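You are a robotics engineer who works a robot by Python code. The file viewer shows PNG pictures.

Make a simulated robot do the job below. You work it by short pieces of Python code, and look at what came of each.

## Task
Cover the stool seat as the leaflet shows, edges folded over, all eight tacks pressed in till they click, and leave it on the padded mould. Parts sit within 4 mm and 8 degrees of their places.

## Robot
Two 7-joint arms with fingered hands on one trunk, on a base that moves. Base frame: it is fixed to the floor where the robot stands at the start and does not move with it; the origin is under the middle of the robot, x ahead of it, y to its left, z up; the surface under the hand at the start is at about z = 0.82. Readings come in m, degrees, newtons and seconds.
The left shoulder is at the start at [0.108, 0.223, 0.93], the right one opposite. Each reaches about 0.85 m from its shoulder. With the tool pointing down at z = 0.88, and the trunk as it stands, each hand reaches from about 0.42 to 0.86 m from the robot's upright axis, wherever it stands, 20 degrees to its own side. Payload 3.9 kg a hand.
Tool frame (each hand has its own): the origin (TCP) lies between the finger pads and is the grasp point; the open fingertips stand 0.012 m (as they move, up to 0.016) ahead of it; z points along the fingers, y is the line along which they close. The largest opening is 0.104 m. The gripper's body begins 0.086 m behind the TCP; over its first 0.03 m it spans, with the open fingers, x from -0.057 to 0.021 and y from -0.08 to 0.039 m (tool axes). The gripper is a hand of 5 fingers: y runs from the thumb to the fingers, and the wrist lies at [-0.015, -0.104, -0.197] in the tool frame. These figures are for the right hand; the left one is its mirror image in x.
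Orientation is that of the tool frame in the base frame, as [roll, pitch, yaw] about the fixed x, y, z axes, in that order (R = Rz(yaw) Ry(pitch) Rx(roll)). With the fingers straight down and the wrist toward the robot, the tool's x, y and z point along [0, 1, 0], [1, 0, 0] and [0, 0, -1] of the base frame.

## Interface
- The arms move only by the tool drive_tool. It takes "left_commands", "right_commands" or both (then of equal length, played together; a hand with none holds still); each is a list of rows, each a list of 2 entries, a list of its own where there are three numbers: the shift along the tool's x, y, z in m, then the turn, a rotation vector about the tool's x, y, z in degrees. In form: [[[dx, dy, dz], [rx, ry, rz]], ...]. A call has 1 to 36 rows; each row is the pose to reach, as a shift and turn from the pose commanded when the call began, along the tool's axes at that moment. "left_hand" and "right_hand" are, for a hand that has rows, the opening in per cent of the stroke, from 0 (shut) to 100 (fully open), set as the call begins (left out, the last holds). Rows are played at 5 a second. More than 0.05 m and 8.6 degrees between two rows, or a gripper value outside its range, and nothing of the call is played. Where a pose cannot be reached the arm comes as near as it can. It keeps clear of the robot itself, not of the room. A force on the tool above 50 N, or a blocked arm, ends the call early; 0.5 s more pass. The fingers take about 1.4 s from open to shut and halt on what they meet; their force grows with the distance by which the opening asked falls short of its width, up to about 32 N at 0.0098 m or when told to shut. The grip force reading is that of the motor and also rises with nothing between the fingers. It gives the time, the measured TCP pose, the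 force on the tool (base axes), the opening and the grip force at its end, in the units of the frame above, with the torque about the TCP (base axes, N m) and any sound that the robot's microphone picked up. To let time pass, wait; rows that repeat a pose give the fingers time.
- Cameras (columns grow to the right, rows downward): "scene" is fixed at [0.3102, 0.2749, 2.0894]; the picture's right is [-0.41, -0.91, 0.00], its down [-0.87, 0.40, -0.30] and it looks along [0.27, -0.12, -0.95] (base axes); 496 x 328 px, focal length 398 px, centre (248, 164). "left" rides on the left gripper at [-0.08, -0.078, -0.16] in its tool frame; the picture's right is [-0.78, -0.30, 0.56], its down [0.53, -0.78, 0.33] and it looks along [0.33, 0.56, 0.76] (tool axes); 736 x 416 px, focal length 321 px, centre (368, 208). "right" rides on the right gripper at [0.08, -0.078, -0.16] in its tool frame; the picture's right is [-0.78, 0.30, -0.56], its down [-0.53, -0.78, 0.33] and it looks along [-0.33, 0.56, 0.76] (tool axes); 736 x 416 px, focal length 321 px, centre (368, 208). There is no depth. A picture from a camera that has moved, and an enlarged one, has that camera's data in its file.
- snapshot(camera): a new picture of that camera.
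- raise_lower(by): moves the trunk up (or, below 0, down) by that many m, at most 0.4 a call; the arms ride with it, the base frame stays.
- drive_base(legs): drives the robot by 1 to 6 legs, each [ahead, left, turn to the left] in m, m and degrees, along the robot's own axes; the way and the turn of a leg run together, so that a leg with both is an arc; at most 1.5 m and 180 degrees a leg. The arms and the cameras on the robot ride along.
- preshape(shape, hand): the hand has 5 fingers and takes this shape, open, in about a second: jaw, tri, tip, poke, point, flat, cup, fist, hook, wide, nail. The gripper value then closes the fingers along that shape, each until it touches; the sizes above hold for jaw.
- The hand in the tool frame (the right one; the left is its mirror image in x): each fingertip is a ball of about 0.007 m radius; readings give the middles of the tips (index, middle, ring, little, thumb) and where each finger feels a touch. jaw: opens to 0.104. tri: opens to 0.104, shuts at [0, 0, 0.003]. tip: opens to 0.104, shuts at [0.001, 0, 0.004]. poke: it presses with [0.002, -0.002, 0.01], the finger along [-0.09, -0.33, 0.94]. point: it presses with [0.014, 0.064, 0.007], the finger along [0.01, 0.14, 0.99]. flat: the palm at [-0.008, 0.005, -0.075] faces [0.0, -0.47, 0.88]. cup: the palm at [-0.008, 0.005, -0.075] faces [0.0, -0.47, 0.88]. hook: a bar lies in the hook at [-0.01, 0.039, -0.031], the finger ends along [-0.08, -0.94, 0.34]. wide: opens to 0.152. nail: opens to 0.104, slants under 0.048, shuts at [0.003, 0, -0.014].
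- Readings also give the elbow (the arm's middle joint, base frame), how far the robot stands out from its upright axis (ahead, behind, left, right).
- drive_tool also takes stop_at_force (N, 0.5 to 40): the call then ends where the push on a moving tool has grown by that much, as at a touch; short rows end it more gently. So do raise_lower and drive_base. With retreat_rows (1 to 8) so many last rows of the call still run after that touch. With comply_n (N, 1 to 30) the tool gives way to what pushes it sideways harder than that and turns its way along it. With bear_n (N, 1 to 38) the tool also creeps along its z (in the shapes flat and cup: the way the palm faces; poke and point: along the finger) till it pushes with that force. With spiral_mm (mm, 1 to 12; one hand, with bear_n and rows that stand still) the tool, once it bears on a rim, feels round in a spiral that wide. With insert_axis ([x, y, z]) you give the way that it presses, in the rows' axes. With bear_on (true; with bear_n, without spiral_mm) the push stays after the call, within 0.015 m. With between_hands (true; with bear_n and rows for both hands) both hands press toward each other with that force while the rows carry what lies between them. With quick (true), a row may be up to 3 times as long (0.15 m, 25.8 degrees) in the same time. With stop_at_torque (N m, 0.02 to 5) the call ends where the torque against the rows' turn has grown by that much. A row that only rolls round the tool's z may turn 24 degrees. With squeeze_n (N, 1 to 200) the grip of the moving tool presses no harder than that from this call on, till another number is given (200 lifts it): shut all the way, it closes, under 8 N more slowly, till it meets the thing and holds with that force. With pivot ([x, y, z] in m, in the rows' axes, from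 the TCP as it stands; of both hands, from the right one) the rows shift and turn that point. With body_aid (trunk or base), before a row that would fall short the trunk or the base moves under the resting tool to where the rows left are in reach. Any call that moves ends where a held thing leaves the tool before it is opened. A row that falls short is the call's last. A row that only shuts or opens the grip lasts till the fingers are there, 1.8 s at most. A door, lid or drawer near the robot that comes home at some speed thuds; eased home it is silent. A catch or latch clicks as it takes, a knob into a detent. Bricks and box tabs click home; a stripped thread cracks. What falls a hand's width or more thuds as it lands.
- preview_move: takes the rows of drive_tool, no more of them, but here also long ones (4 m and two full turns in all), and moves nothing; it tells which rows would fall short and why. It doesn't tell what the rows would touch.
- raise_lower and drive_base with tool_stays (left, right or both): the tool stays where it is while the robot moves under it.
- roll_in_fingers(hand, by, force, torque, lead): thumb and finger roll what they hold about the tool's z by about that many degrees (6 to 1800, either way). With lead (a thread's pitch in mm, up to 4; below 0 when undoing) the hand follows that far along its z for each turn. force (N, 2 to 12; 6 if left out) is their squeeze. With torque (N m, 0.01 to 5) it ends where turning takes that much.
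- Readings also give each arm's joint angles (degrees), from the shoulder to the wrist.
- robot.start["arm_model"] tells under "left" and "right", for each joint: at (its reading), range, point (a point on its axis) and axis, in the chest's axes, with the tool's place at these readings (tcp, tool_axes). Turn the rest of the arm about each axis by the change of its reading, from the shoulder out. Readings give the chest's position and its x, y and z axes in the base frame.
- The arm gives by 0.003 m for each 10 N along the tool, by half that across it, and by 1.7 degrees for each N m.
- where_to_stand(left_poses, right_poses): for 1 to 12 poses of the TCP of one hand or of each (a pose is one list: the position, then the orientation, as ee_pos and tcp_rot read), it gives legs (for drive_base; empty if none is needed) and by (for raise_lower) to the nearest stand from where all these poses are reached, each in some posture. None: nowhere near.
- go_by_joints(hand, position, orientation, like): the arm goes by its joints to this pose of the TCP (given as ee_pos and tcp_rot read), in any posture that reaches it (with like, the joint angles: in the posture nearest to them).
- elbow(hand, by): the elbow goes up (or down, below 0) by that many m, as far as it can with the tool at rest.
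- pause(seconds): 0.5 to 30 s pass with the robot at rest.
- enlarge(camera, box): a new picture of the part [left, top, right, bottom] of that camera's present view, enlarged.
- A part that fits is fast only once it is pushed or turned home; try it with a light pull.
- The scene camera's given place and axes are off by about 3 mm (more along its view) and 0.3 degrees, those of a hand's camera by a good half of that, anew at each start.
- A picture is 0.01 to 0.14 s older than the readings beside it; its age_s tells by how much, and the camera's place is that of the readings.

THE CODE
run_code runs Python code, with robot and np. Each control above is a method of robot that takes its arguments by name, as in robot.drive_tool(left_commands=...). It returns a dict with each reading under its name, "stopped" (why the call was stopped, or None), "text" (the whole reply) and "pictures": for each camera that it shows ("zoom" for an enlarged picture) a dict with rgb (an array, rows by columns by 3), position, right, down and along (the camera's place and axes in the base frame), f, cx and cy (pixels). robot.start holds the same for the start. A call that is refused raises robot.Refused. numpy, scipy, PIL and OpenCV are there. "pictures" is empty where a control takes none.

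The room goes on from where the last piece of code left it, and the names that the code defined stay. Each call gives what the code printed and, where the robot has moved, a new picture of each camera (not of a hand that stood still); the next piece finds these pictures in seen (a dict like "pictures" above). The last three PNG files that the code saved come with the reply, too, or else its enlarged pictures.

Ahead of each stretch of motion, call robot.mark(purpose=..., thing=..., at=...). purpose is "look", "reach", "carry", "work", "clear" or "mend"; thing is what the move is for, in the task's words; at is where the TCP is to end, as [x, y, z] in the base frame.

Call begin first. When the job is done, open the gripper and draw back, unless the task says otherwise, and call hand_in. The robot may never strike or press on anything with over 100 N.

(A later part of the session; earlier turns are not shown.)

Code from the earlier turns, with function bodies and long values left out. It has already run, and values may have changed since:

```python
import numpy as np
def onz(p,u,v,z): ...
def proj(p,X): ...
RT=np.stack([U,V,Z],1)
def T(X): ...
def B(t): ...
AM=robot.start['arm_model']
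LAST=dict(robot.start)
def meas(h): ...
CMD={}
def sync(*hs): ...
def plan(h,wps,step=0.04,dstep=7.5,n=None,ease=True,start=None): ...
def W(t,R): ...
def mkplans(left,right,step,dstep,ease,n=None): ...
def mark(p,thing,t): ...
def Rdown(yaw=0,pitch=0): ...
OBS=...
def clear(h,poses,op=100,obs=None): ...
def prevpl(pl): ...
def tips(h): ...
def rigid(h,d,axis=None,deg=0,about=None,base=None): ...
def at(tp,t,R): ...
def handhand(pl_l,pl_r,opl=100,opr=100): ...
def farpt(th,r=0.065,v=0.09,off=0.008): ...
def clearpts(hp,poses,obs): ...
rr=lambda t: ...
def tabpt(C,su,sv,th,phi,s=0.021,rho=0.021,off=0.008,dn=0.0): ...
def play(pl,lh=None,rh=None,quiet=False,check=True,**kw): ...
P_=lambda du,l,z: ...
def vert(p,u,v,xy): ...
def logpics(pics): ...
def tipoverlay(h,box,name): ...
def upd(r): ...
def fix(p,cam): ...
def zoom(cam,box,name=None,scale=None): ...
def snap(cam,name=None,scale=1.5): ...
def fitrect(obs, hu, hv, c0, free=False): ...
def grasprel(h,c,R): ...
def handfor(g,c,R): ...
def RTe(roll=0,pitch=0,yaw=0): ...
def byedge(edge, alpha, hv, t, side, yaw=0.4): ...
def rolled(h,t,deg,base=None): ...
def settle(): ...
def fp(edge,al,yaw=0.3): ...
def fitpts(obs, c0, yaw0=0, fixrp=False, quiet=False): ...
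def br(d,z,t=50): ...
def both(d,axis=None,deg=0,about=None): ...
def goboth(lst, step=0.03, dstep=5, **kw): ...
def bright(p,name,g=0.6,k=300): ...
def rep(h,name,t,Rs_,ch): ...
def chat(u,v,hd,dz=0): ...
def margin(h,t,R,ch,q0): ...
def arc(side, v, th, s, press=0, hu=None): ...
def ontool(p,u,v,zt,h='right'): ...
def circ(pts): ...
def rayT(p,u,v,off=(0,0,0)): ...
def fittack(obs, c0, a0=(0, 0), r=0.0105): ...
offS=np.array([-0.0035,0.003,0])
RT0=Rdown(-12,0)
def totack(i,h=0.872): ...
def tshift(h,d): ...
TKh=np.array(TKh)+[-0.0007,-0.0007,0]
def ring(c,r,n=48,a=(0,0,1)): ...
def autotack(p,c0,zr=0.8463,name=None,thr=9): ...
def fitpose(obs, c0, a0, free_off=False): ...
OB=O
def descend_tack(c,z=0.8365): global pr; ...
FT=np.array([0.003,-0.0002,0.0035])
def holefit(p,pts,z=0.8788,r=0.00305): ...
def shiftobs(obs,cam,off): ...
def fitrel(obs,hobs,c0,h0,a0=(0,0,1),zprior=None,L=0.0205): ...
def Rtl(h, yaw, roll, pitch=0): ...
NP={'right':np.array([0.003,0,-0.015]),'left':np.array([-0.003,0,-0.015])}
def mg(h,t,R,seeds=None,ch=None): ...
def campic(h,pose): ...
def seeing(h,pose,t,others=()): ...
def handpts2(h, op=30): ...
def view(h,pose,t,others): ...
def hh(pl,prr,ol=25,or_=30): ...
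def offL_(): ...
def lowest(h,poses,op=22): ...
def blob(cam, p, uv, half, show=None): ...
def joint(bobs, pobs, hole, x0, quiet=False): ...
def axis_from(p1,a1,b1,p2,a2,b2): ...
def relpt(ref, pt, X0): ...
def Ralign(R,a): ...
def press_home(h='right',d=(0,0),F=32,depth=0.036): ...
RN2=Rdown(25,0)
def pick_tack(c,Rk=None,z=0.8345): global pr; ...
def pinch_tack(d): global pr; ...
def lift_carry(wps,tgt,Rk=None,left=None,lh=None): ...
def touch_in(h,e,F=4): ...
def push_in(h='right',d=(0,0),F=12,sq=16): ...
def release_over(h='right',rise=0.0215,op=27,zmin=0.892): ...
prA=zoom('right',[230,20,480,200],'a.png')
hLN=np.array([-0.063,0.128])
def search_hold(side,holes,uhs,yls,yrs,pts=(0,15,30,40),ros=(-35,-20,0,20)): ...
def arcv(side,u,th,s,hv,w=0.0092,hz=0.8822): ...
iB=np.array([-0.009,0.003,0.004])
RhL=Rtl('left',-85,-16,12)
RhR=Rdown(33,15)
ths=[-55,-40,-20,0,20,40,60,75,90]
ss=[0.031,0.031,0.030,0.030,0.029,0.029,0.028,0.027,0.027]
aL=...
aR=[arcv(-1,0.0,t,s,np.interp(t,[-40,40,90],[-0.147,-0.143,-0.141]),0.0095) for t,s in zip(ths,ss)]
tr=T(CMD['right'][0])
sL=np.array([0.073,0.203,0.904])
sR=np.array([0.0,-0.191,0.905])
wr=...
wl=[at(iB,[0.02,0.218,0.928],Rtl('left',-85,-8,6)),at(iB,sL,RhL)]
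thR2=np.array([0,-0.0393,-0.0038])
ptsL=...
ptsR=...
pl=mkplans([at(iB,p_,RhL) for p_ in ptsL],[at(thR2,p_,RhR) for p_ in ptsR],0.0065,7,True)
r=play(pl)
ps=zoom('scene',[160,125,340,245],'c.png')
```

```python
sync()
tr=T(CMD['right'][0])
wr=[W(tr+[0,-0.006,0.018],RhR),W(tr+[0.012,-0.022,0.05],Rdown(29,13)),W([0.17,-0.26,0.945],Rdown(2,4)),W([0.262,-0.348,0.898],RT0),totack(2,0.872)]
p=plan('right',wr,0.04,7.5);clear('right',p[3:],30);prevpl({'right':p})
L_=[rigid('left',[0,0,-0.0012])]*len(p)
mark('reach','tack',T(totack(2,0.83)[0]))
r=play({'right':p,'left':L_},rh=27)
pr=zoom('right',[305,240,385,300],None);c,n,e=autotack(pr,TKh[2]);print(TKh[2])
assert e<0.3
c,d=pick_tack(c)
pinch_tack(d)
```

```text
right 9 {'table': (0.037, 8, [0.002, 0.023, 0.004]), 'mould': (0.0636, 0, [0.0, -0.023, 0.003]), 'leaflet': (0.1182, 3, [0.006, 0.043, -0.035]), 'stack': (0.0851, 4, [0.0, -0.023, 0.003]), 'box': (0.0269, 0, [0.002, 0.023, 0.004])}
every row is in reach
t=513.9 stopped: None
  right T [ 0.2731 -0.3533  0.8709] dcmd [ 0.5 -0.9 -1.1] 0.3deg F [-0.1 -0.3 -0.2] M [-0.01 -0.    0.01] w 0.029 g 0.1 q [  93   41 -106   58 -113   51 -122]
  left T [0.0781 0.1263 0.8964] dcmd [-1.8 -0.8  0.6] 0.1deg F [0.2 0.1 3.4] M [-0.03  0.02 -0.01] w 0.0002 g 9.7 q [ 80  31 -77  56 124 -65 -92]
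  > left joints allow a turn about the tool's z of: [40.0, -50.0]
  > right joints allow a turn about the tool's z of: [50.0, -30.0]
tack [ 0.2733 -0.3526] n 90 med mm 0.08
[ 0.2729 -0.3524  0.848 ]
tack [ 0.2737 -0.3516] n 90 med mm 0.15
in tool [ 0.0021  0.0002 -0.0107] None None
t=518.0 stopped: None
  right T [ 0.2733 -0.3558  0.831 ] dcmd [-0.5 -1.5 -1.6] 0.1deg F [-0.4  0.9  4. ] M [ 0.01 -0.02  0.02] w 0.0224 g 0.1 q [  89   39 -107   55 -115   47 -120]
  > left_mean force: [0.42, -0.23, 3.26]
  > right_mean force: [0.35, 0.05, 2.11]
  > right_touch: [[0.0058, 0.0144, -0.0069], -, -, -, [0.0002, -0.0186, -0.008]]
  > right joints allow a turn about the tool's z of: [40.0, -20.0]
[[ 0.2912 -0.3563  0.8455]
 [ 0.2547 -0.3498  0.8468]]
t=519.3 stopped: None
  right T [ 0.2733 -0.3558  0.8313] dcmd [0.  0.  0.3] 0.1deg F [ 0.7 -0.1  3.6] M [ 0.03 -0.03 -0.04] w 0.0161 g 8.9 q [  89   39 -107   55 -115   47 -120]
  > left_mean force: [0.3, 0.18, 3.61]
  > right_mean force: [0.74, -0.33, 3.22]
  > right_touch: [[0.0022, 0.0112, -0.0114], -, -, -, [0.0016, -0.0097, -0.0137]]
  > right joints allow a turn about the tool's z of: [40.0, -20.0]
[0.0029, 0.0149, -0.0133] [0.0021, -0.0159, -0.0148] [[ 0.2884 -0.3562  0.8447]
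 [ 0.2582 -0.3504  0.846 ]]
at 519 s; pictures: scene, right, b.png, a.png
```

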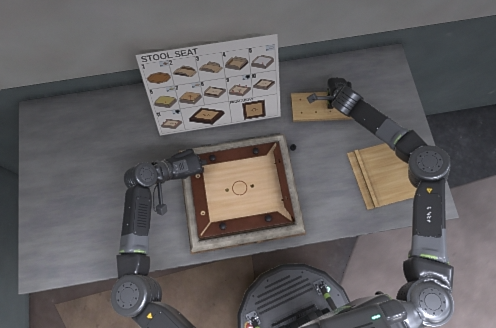

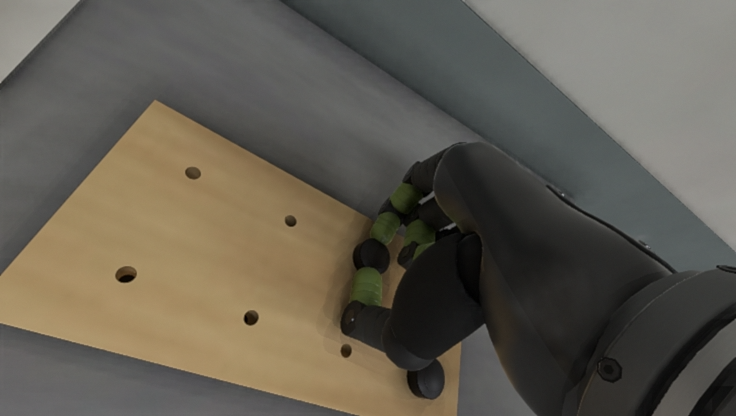

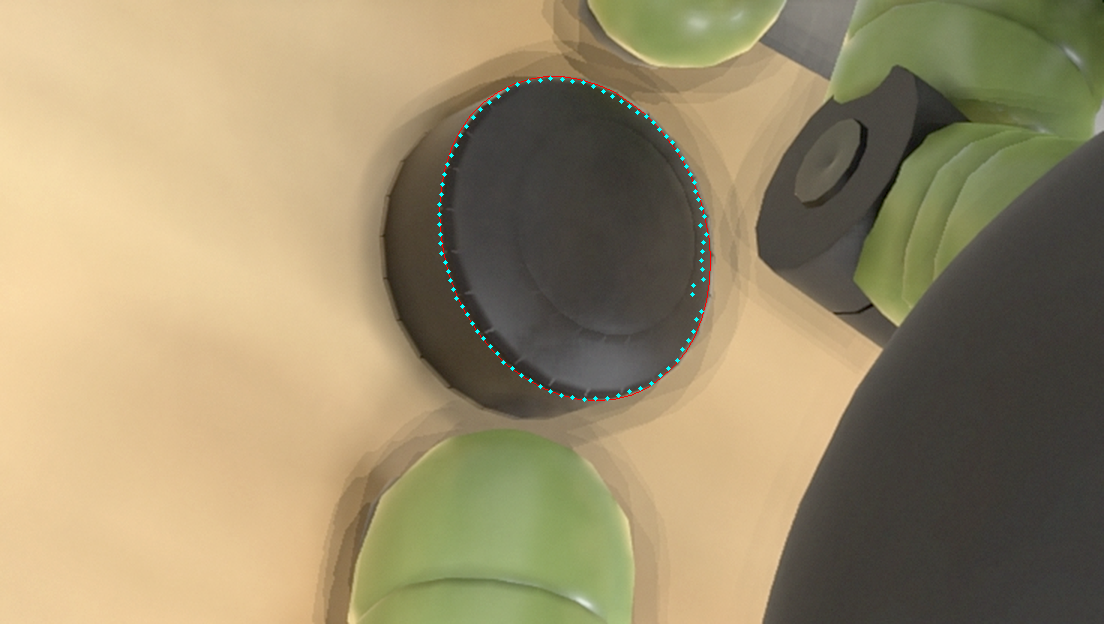

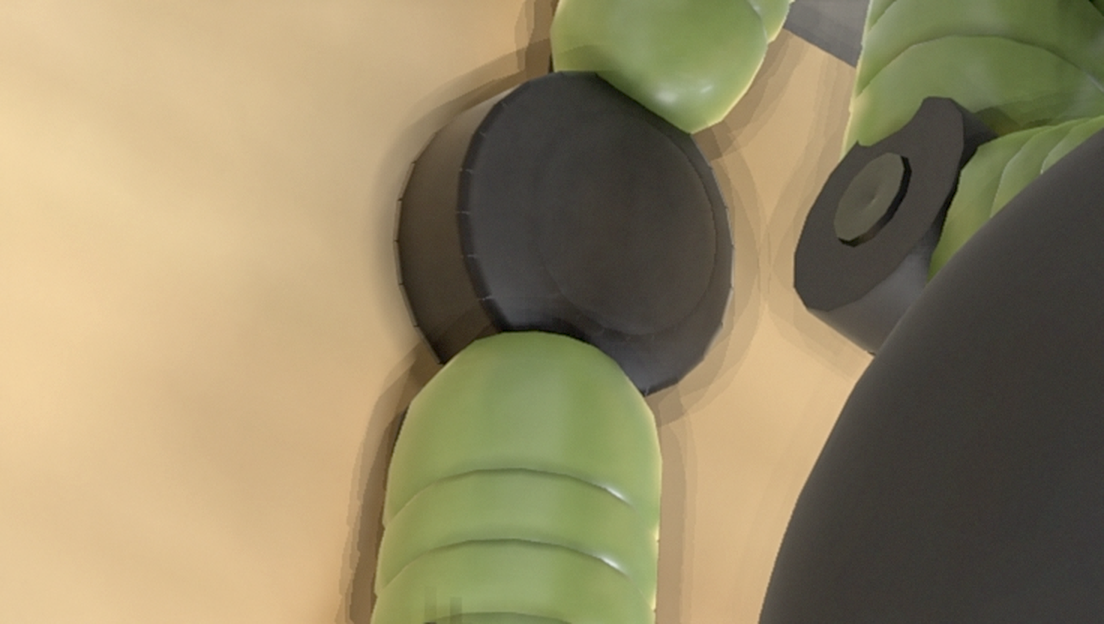

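```python
RN3=Rdown(18,0)
wr=[W([0.12,-0.21,0.948],Rdown(0,0)),W([-0.055,0.0,0.94],Rdown(13,0)),at(FT,[hLN[0]-0.002,hLN[1]-0.008,0.912],RN3),at(FT,[*hLN,0.890],RN3)]
sync();p=plan('right',wr,0.04,7.5);m=min(hh(CMD['left'],w,0,30) for w in p);print(m);assert m>0.025
ok=lift_carry(wr,T(wr[-1][0]))
q=proj(campic('left',meas('left')),B([*hLN,0.893]));print(q)
pr=zoom('right',[335,235,405,285],'a.png');bright(pr,'a.png',0.7,330);pl_=zoom('left',[int(q[0])-60,int(q[1])-50,min(736,int(q[0])+70),int(q[1])+50],'b.png');bright(pl_,'b.png',0.6,380)
```

```text
0.03801720444508031
gap 0.0308 9.6 [0.0027, 0.0104, -0.0124] [0.0017, -0.0097, -0.013]
right 8 {'table': (0.0433, 0, [0.002, 0.02, 0.004]), 'mould': (0.0658, 7, [0.002, 0.02, 0.004]), 'leaflet': (0.1202, 4, [0.006, 0.041, -0.035]), 'stack': (0.0808, 3, [0.0, -0.02, 0.003]), 'box': (0.0288, 7, [0.002, 0.02, 0.004])}
hand-hand (0.038, 18, [-0.01, 0.028, -0.08], [-0.042, 0.04, -0.067])
t=525.5 stopped: None
  right T [-0.0622  0.1287  0.8885] dcmd [-0.3  3.5 -5. ] 0.5deg F [ 0.4 -0.8 -0.8] M [0.01 0.   0.  ] w 0.0153 g 9.1 q [  88   -7  -96   81 -132   83  -90]
  > right_touch: [[0.0015, 0.0101, -0.012], -, -, -, [0.0023, -0.0103, -0.0138]]
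  > right joints allow a turn about the tool's z of: [40.0, -60.0]
[0.0029, 0.0149, -0.0133] [0.0021, -0.0159, -0.0148]
[635.4614  92.6401]
at 525 s; pictures: scene, right, a.png, b.png
```

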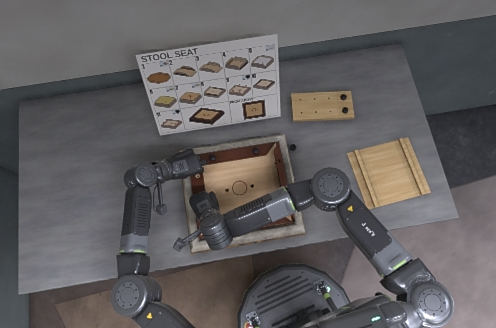

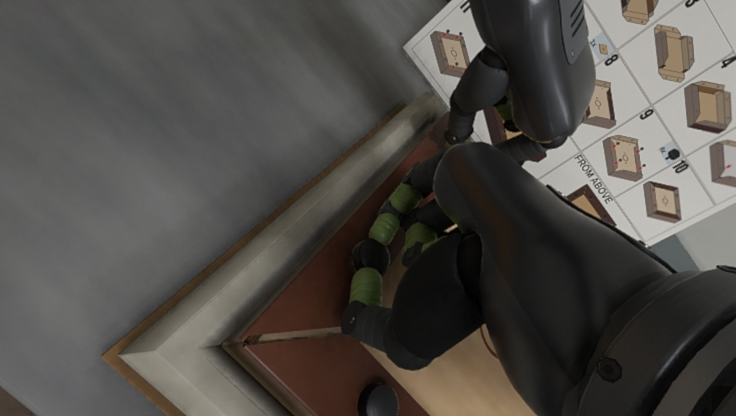

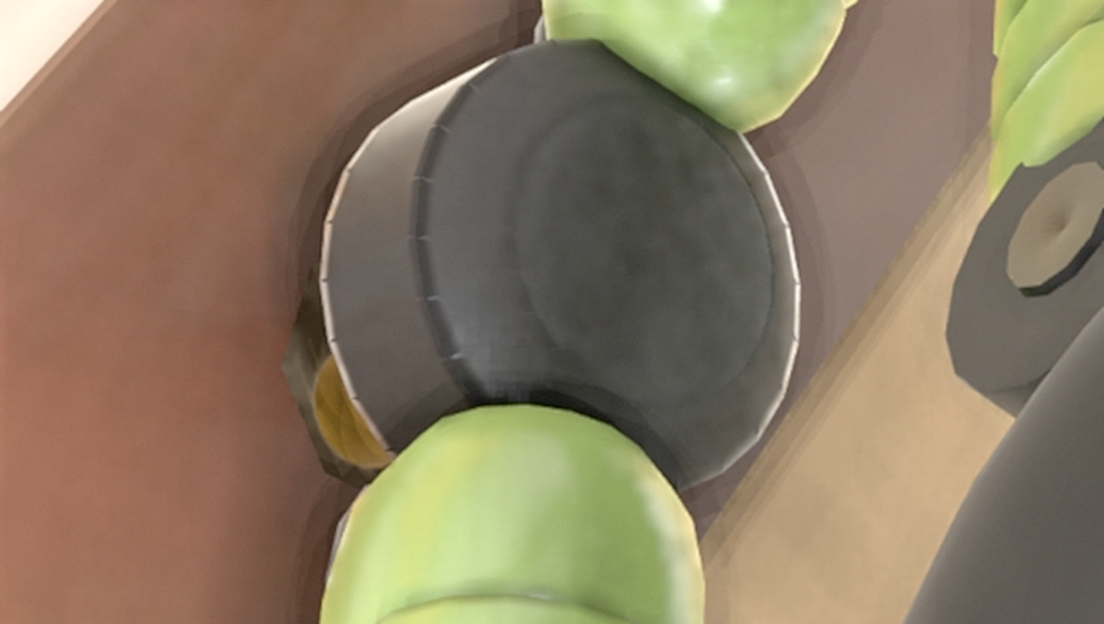

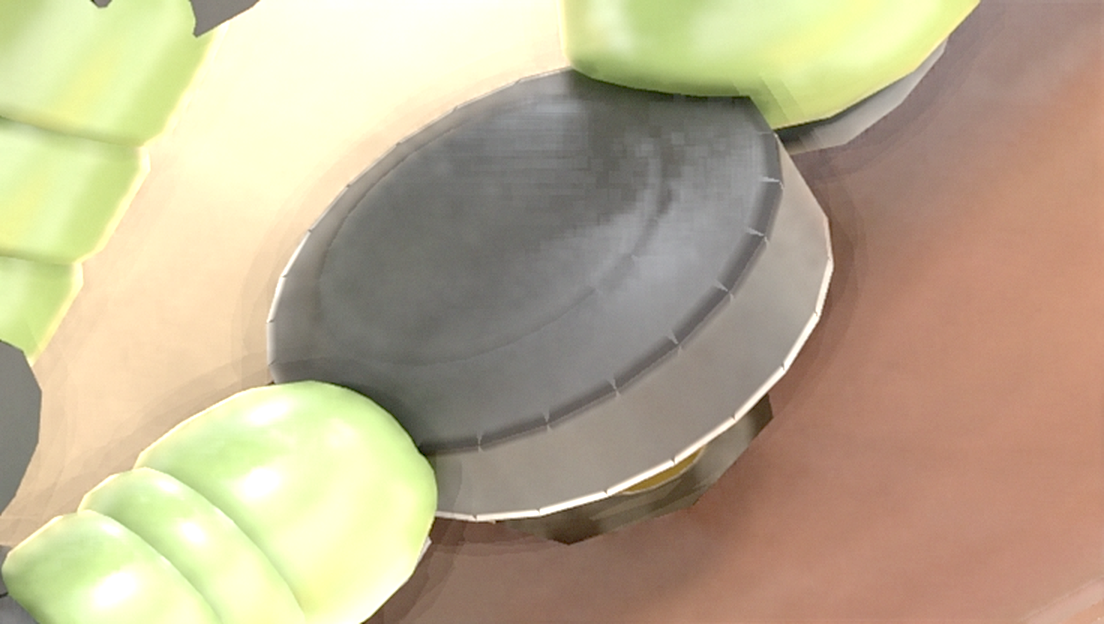

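```python
pl2=zoom('left',[625,105,675,133],'c.png');bright(pl2,'c.png',0.55,420)
obs=OB('r',pr,[(470,80),(500,55),(546,40),(744,133),(770,173),(791,226),(800,283),(798,341),(785,393),(760,438),(722,472),(437,125),(417,178),(415,238),(425,300),(446,359)],0,0.0105)+OB('r',pr,[(372,128),(344,168),(326,222),(321,281),(329,341),(350,400),(384,450)],0.0075,0.0105)
obs+=OB('l',pl_,[(784,184),(768,239),(734,297),(682,348),(618,392),(549,426),(480,447),(266,322),(281,277),(307,230),(347,186),(397,143),(455,107),(517,81)],0,0.0105)+OB('l',pl_,[(828,222),(833,262),(819,318),(785,372),(735,422),(675,464),(608,495),(540,514),(477,521)],0.0075,0.0105)
hobs=OB('r',pr,[(330,358),(317,378),(314,402),(322,435),(345,459),(368,468),(388,464)],0,0.00305)+OB('l',pl_,[(620,494),(645,489),(672,477),(692,462),(703,447)],0,0.00305)
c3,a3,h3,ft=fitrel(obs,hobs,[-0.063,0.131,0.905],hLN,zprior=T(meas('right')[0])[2]+0.0162)
```

```text
rim [-0.0635  0.1317  0.9043] axis [0.01  0.014 1.   ] tilt 1.0 off [-1.9  1.8  1.5] hole [-0.0638  0.1293  0.8813] rms 0.06 
FOOT-HOLE mm [0.1 2.2 2.6]
at 525 s; pictures: c.png
```

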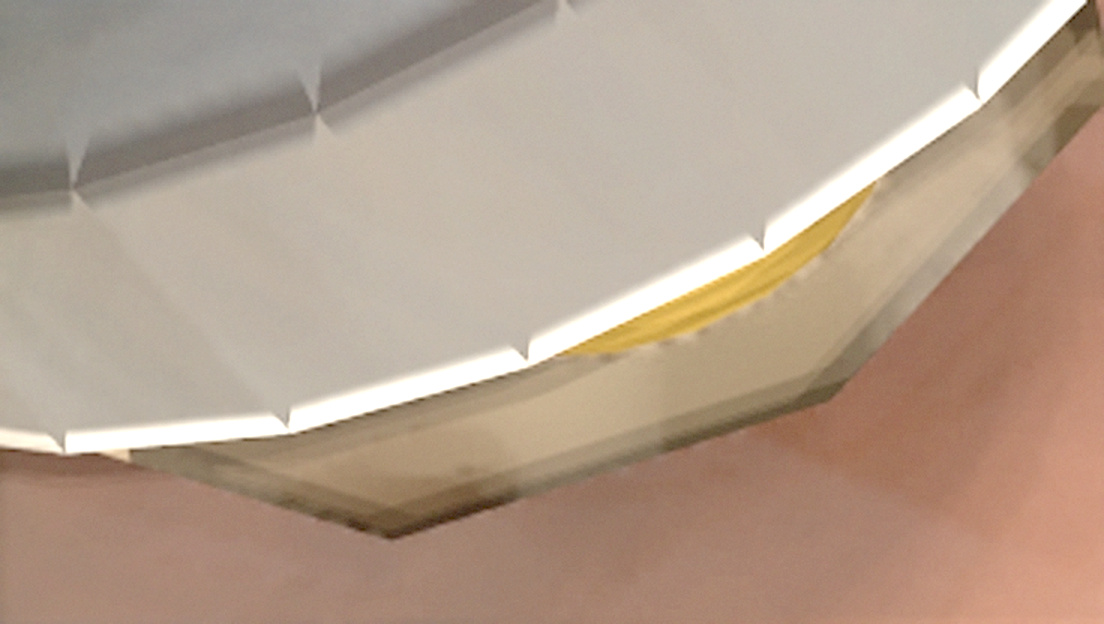

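```python
e0=ft-h3;sync('right');Pb=T(meas('right')[0])
mark('work','tack',Pb+[0,-0.0022,-0.008])
r=play({'right':[rigid('right',[-0.0001,-0.0022,0.0005])]*2});print((T(meas('right')[0])-Pb+e0)*1000)
pr=zoom('right',[335,235,405,285],'a.png');bright(pr,'a.png',0.7,330);pl_=zoom('left',[int(q[0])-60,int(q[1])-50,min(736,int(q[0])+70),int(q[1])+50],'b.png');bright(pl_,'b.png',0.6,380)
```

```text
t=526.7 stopped: None
  right T [-0.0601  0.1257  0.8891] dcmd [ 2.1 -0.8  0.1] 0.0deg F [-0.1 -0.   0.1] M [-0.   -0.03 -0.02] w 0.0153 g 8.6 q [  88   -7  -96   82 -132   83  -90]
  > right_touch: [[0.0019, 0.0103, -0.0117], -, -, -, [0.0016, -0.0097, -0.0136]]
  > right joints allow a turn about the tool's z of: [40.0, -60.0]
[ 2.1665 -0.7726  3.1816]
at 527 s; pictures: scene, a.png, b.png
```

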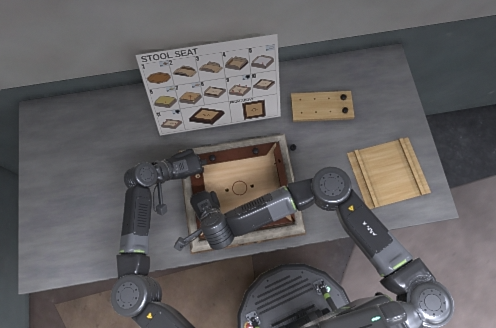

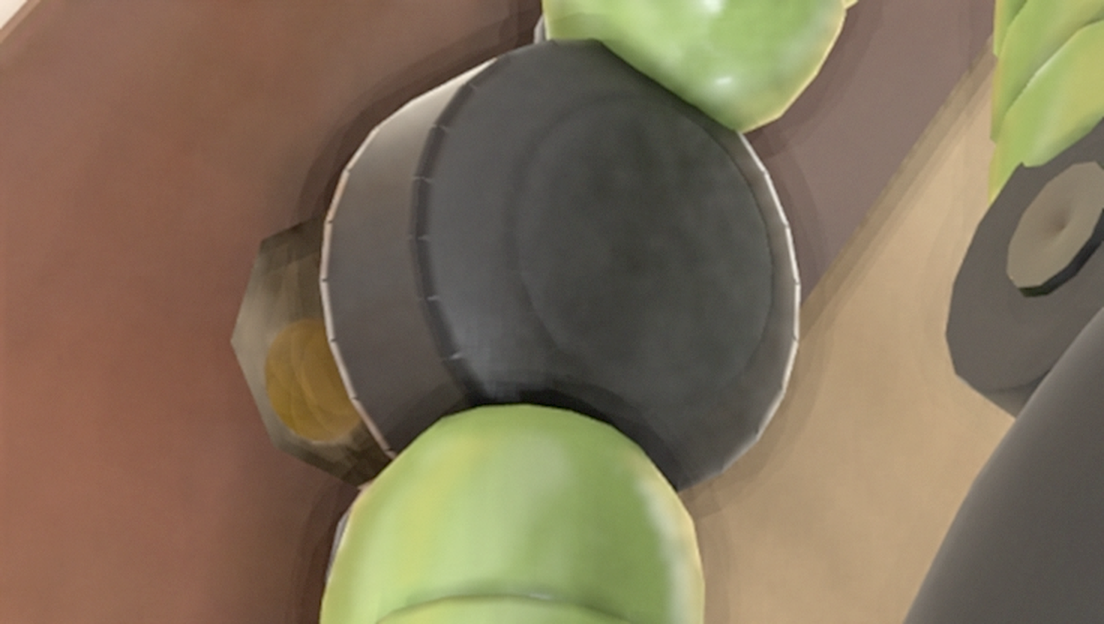

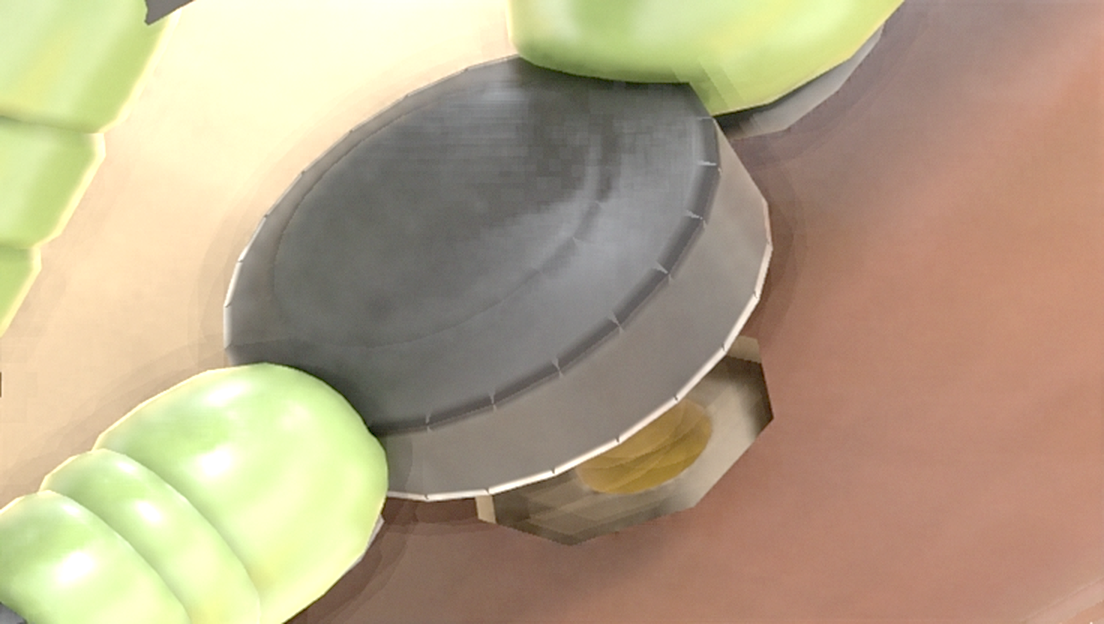

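```python
obs=OB('r',pr,[(470,80),(500,55),(546,40),(744,133),(770,173),(791,226),(800,283),(798,341),(785,393),(760,438),(722,472),(437,125),(417,178),(415,238),(425,300),(446,359)],0,0.0105)+OB('r',pr,[(372,128),(344,168),(326,222),(321,281),(329,341),(350,400),(384,450)],0.0075,0.0105)
obs+=OB('l',pl_,[(722,167),(707,222),(672,279),(623,330),(561,374),(494,407),(428,428),(223,305),(237,260),(262,215),(301,171),(350,129),(406,94),(466,68)],0,0.0105)+OB('l',pl_,[(768,206),(773,245),(759,296),(726,351),(678,401),(619,443),(553,474),(488,494),(427,500)],0.0075,0.0105)
hobs=OB('r',pr,[(322,320),(295,324),(274,345),(265,378),(274,412),(295,435),(320,443),(348,434),(361,418)],0,0.00305)+OB('l',pl_,[(577,468),(590,489),(620,495),(660,485),(695,460),(712,430),(705,408),(688,400)],0,0.00305)
c3,a3,h3,ft=fitrel(obs,hobs,[-0.061,0.128,0.905],hLN,zprior=T(meas('right')[0])[2]+0.0162)
```

```text
rim [-0.062   0.129   0.9039] axis [0.016 0.019 1.   ] tilt 1.4 off [-1.4  1.7  0.6] hole [-0.0632  0.1292  0.8804] rms 0.07 
FOOT-HOLE mm [ 1.  -0.5  3. ]
at 527 s; pictures: none, as the robot has not moved
```

```python
e1=touch_in('right',np.array([0.0009,-0.0004,0.003]))
pr=zoom('right',[325,230,415,300],'a.png');bright(pr,'a.png',0.7,330);pl_=zoom('left',[int(q[0])-60,int(q[1])-50,min(736,int(q[0])+70),int(q[1])+50],'b.png');bright(pl_,'b.png',0.6,380)
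```

```text
t=528.1 stopped: stopped in row 4 (right hand): the force on the tool changed by as much as was asked; the commanded pose now lies on the row's line, as far along as the tool got
  right T [-0.0611  0.1252  0.8855] dcmd [-0.1 -0.9  3.4] 0.0deg F [ 0.9  0.8 -1.1] M [0.01 0.   0.03] w 0.0152 g 9.0 q [  88   -7  -96   82 -132   83  -89]
  > right_touch: [[0.0017, 0.0111, -0.0126], -, -, -, [0.0025, -0.0103, -0.0139]]
  > right joints allow a turn about the tool's z of: [40.0, -60.0]
  > stopped in row 4 (right hand): the force on the tool changed by as much as was asked; the commanded pose now lies on the row's line, as far along as the tool got
moved [-1.0108 -0.4779 -3.6   ] foot-hole now [-0.1108 -0.8779 -0.6   ] [0.0029, 0.0149, -0.0133] [0.0021, -0.0159, -0.0148]
at 528 s; pictures: scene, a.png, b.png
```

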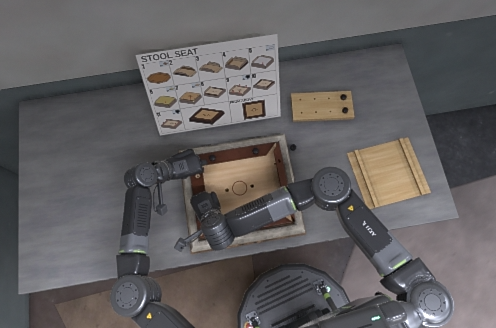

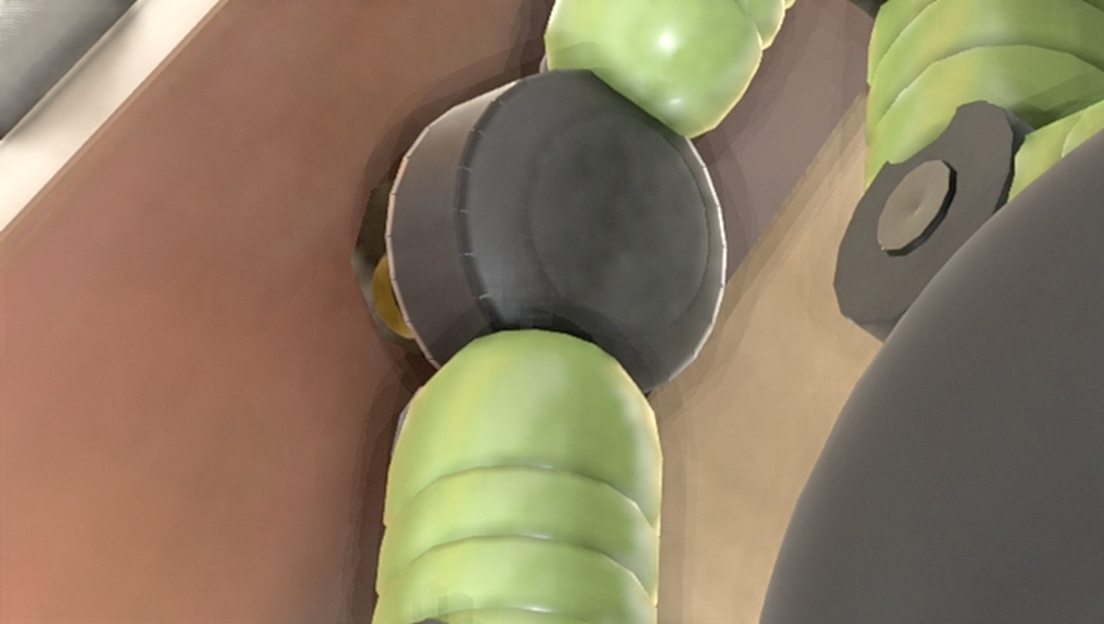

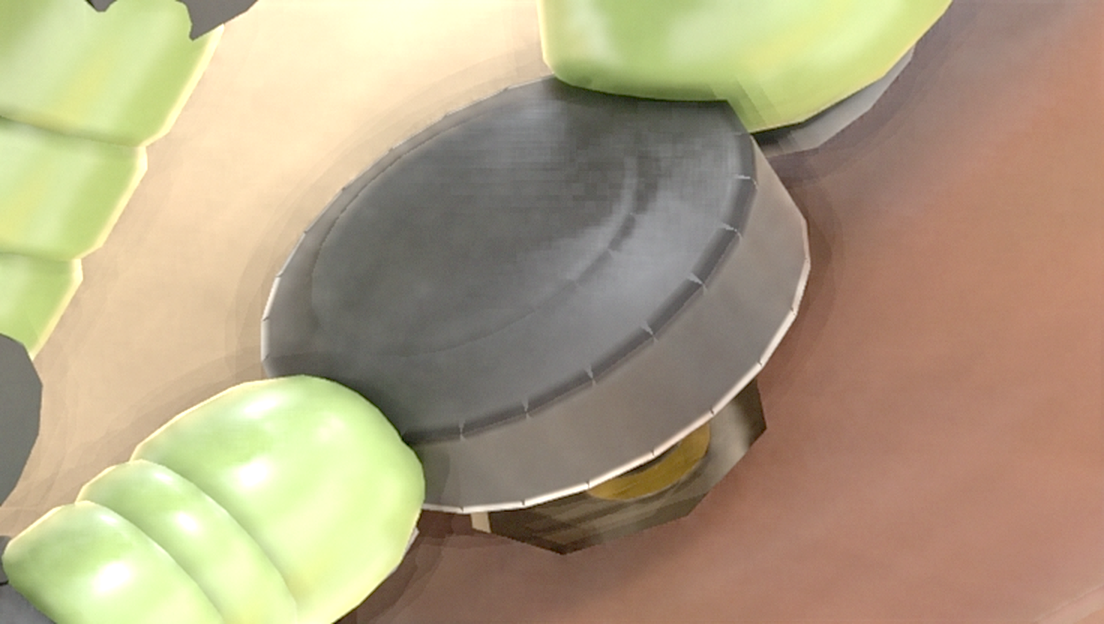

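```python
obs=OB('r',pr,[(498,97),(520,80),(548,69),(686,137),(705,168),(720,207),(727,248),(726,290),(716,328),(699,360),(672,383),(472,129),(458,168),(456,208),(462,253),(477,297)],0,0.0105)+OB('r',pr,[(426,127),(406,155),(391,193),(386,235),(391,279),(405,321),(428,358)],0.0075,0.0105)
obs+=OB('l',pl_,[(757,180),(742,235),(708,290),(657,340),(595,382),(527,417),(461,438),(261,320),(276,277),(302,233),(342,189),(391,148),(447,113),(508,86)],0,0.0105)+OB('l',pl_,[(806,222),(810,261),(797,313),(763,366),(714,416),(654,458),(589,489),(524,508),(461,514)],0.0075,0.0105)
hobs=OB('r',pr,[(385,254),(374,271),(372,292),(379,316),(394,333),(411,339)],0,0.00305)+OB('l',pl_,[(588,492),(615,501),(655,493),(688,473),(707,448),(709,426)],0,0.00305)
c3,a3,h3,ft=fitrel(obs,hobs,[-0.062,0.128,0.901],hLN,zprior=T(meas('right')[0])[2]+0.0162)
e=ft-h3
if np.abs(e[:2]).max()<0.001:
    push_in(d=(-0.0005-e[0]*0.7,-e[1]*0.7))
    pr=zoom('right',[325,230,415,300],'a.png');bright(pr,'a.png',0.7,330);pl_=zoom('left',[int(q[0])-60,int(q[1])-50,min(736,int(q[0])+70),int(q[1])+50],'b.png');bright(pl_,'b.png',0.6,380)
```

```text
rim [-0.0643  0.1292  0.9027] axis [ 0.018 -0.022  1.   ] tilt 1.6 off [-1.4  1.1  2.1] hole [-0.0646  0.1298  0.8821] rms 0.06 
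FOOT-HOLE mm [-0.1 -0.2  0.2]
t=529.9 stopped: None
  right T [-0.0609  0.126   0.8786] dcmd [ 0.7  0.7 -6.9] 0.2deg F [ 1.  -0.2  9.4] M [ 0.08 -0.03  0.  ] w 0.0156 g 15.7 q [  88   -7  -97   82 -133   82  -89]
  > left_mean force: [-0.18, 0.38, 1.3]
  > right_mean force: [1.09, -1.27, 9.26]
  > right_touch: [[0.0018, 0.0099, -0.0118], -, -, -, [0.0017, -0.0099, -0.0161]]
  > right joints allow a turn about the tool's z of: [40.0, -60.0]
moved [ 0.2052  0.7797 -6.9   ] [0.0029, 0.0149, -0.0133] [0.0014, -0.0152, -0.0161]
at 530 s; pictures: scene, right, a.png, b.png
```

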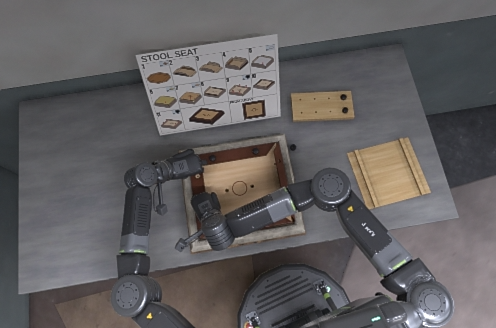

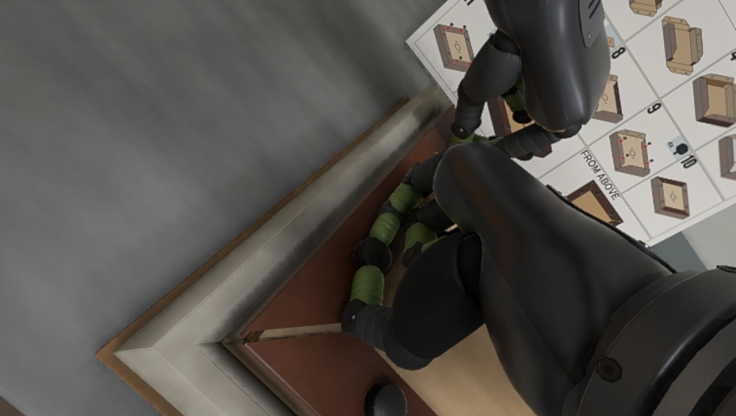

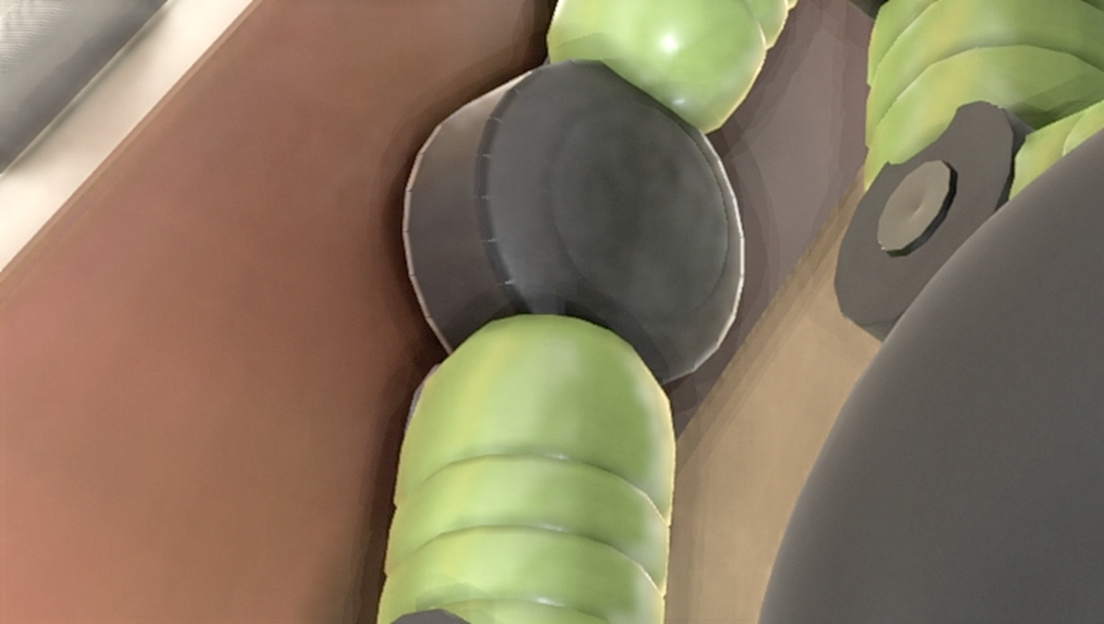

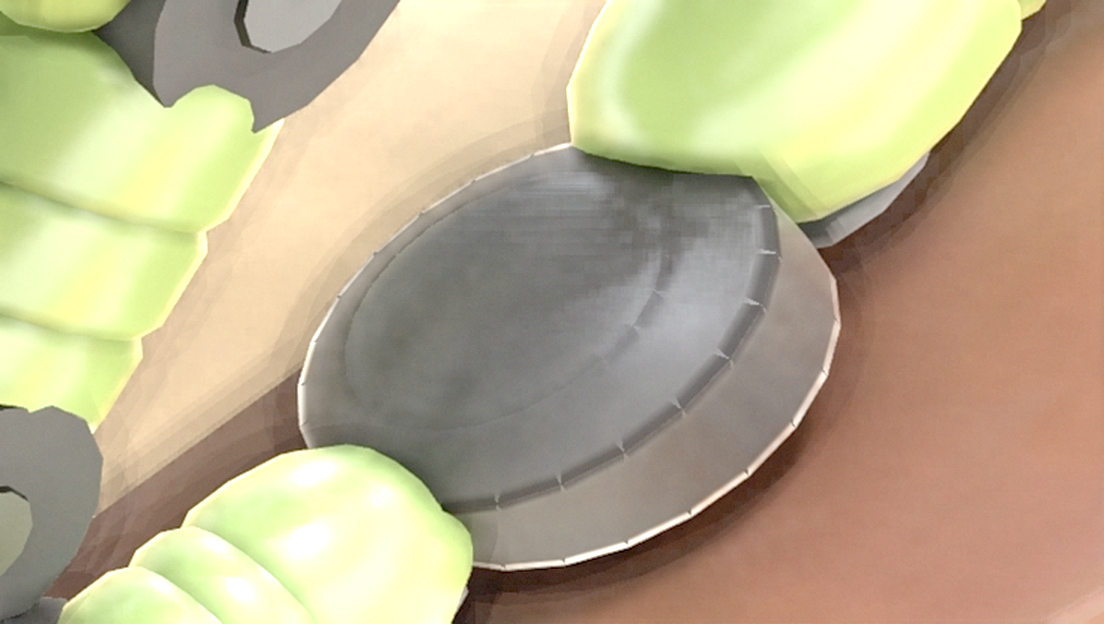

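```python
d=release_over(rise=0.0225);print(d)
pr=zoom('right',[325,230,415,300],'a.png');bright(pr,'a.png',0.7,330);pl_=zoom('left',[int(q[0])-70,int(q[1])-55,min(736,int(q[0])+70),int(q[1])+50],'b.png');bright(pl_,'b.png',0.6,380)
```

```text
t=531.1 stopped: None
  right T [-0.063   0.126   0.8974] dcmd [-2.1 -0.  -3.7] 0.4deg F [-1.1 -0.2  0.9] M [-0.01 -0.01  0.02] w 0.0287 g 0.1 q [  87   -7  -92   82 -134   86  -92]
  > right joints allow a turn about the tool's z of: [40.0, -60.0]
[0.0043, 0.0039, -0.0137] [0.0021, -0.0079, -0.0146] None
[ 0.0021  0.     -0.0188]
at 533 s; pictures: scene, right, a.png, b.png
```

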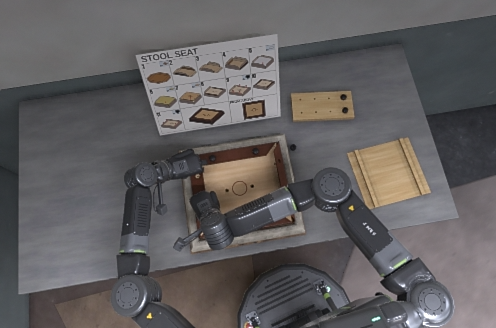

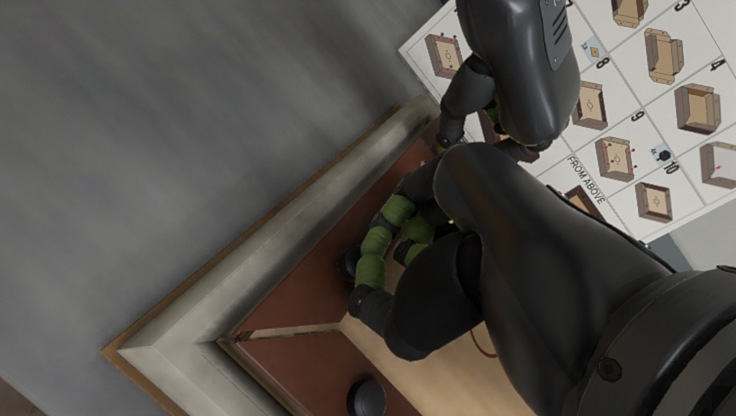

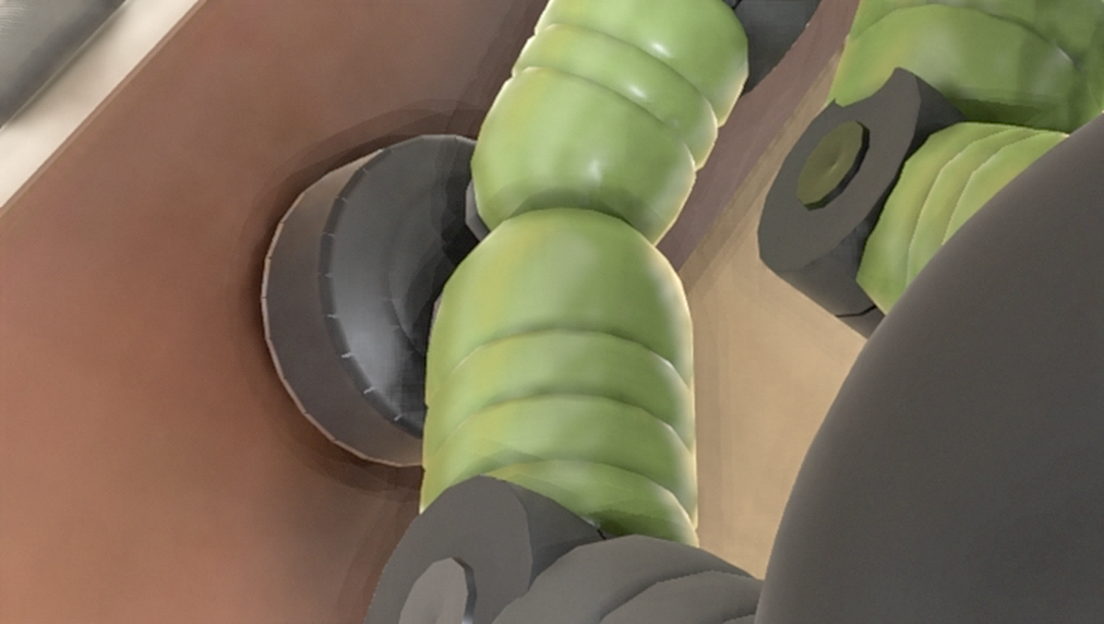

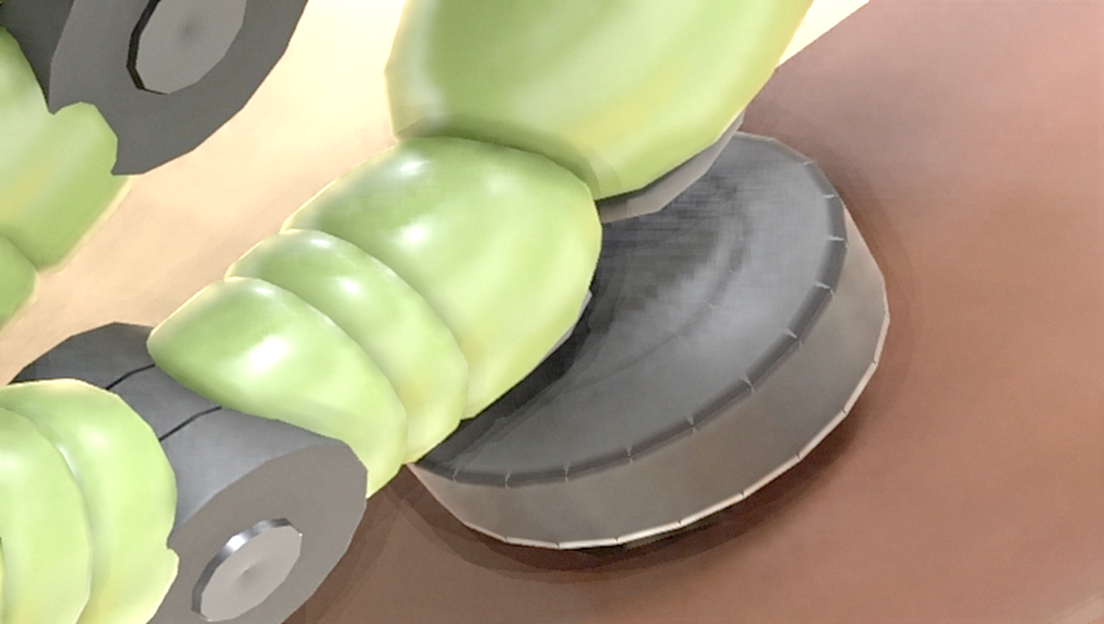

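```python
print(T(meas('right')[0]) if isinstance(meas('right'),tuple) else meas('right'))
```

```text
[-0.0617  0.1258  0.8972]
at 533 s; pictures: none, as the robot has not moved
```

```python
mark('work','tack',[-0.064,0.124,0.882])
r=press_home('right',d=(-0.001,-0.002),depth=0.0405)
print(r['text'][-900:])
```

```text
t=535.2 stopped: stopped in row 8 (right hand): the force on the tool changed by as much as was asked; the commanded pose now lies on the row's line, as far along as the tool got
  right T [-0.0588  0.1266  0.8871] dcmd [ 3.9  2.8 30.4] 1.8deg F [ 1.7 -0.3  5.1] M [0.04 0.02 0.  ] w 0.0 g 11.7 q [  86   -6  -94   82 -136   84  -90]
  > right joints allow a turn about the tool's z of: [40.0, -60.0]
  > heard: snap
  > stopped in row 8 (right hand): the force on the tool changed by as much as was asked; the commanded pose now lies on the row's line, as far along as the tool got
: [178.9, -0.7, 92.8]
right_force: [1.6, -0.7, 5.1]
right_torque: [0.04, 0.01, 0.0]
right_width: 0.0
right_grip_force: 11.7
right_shape: nail
right_fingertips: [[0.0035, 0.0037, -0.014], [-0.0079, -0.002, -0.0591], [-0.0244, -0.0038, -0.066], [-0.037, -0.0048, -0.0712], [0.002, -0.0053, -0.0173]]
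right_joint angles: [85.8, -6.4, -94.0, 82.5, -135.6, 83.7, -89.7]
right_elbow: [0.4288, -0.0166, 1.1075]
right joints allow a turn about the tool's z of: [40.0, -60.0]
trunk travel left (down, up): [-0.269, 0.123]
robot x, y, heading: [0.0843, 0.1479, 0.0]
stands out: [0.659, 0.381, 0.451, 0.276]
chest position: [0.0788, 0.1565, 1.1537]
chest axes: [[0.998, -0.0059, -0.0631], [0.0055, 1.0, -0.0067], [0.0631, 0.0064, 0.998]]
heard: snap
stopped in row 8 (right hand): the force on the tool changed by as much as was asked; the commanded pose now lies on the row's line, as far along as the tool got
at 535 s; pictures: scene, right
```

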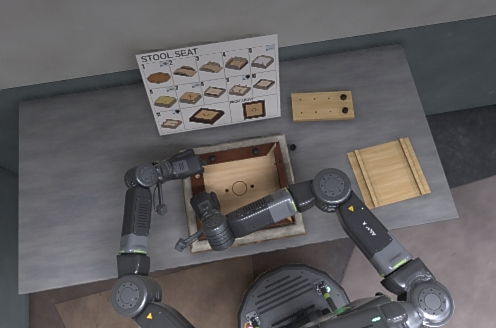

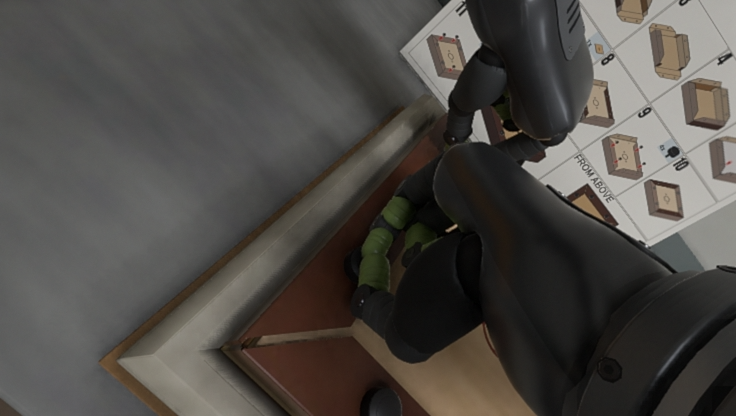

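```python
ps=zoom('scene',[160,125,340,245],'a.png')
print(T(meas('left')[0]),T(meas('right')[0]), T(CMD['right'][0]))
print(tips('right'))
print(list(OBS.keys()), NP)
```

```text
[0.0793 0.1258 0.8956] [-0.0588  0.1266  0.8871] [-0.0588  0.1266  0.8871]
[[-0.0566  0.1308  0.9012]
 [-0.0592  0.1174  0.946 ]
 [-0.0559  0.101   0.9527]
 [-0.0531  0.0886  0.9577]
 [-0.0647  0.1266  0.9043]]
['table', 'mould', 'leaflet', 'stack', 'box'] {'right': array([ 0.003,  0.   , -0.015]), 'left': array([-0.003,  0.   , -0.015])}
at 535 s; pictures: a.png
```

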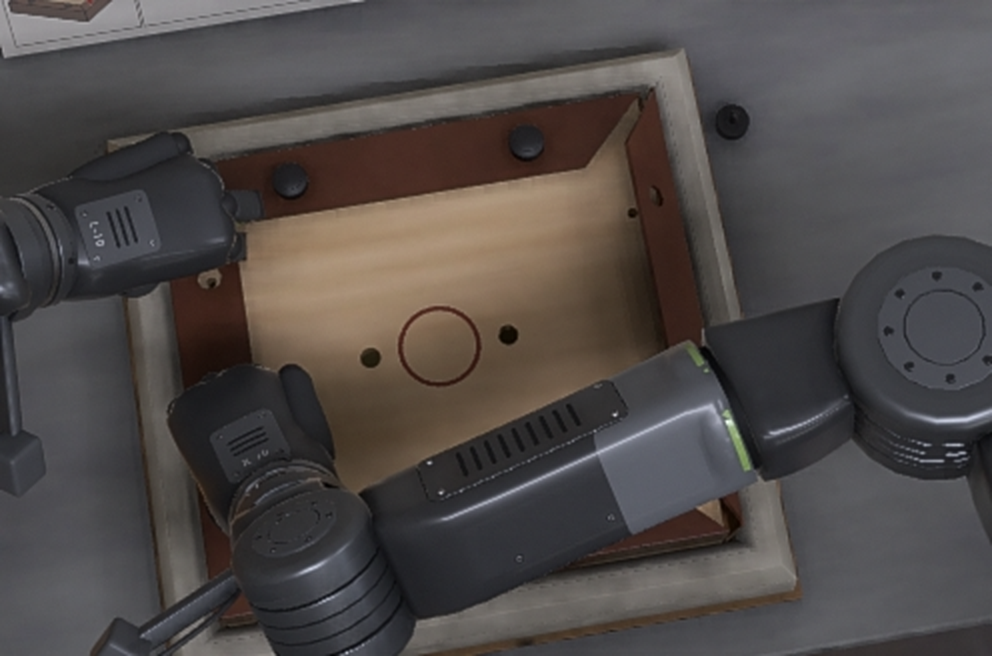

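```python
print(RT0[:,1]@RT, RT)
print(LAST['left_shape'],LAST['left_fingertips'],LAST['left_joint angles'],AM['left']['range'],AM['right']['range'])
p=zoom('scene',[280,80,370,160],'a.png')
```

```text
[ 0.9781 -0.2079  0.    ] [[ 0.9659  0.2588  0.    ]
 [-0.2588  0.9659  0.    ]
 [ 0.      0.      1.    ]]
tri [[-0.0087, 0.0027, 0.0035], [0.0087, 0.0046, 0.0032], [0.0244, -0.0041, -0.0659], [0.037, -0.0063, -0.0714], [-0.0006, -0.0019, 0.0017]] [79.4, 30.6, -77.4, 55.7, 124.4, -64.3, -91.9] [[-66.0, 170.0], [-23.0, 147.0], [-147.0, 147.0], [2.0, 144.0], [-164.0, 164.0], [-115.0, 115.0], [-172.0, 172.0]] [[-66.0, 170.0], [-23.0, 147.0], [-147.0, 147.0], [2.0, 144.0], [-164.0, 164.0], [-115.0, 115.0], [-172.0, 172.0]]
at 535 s; pictures: a.png
```

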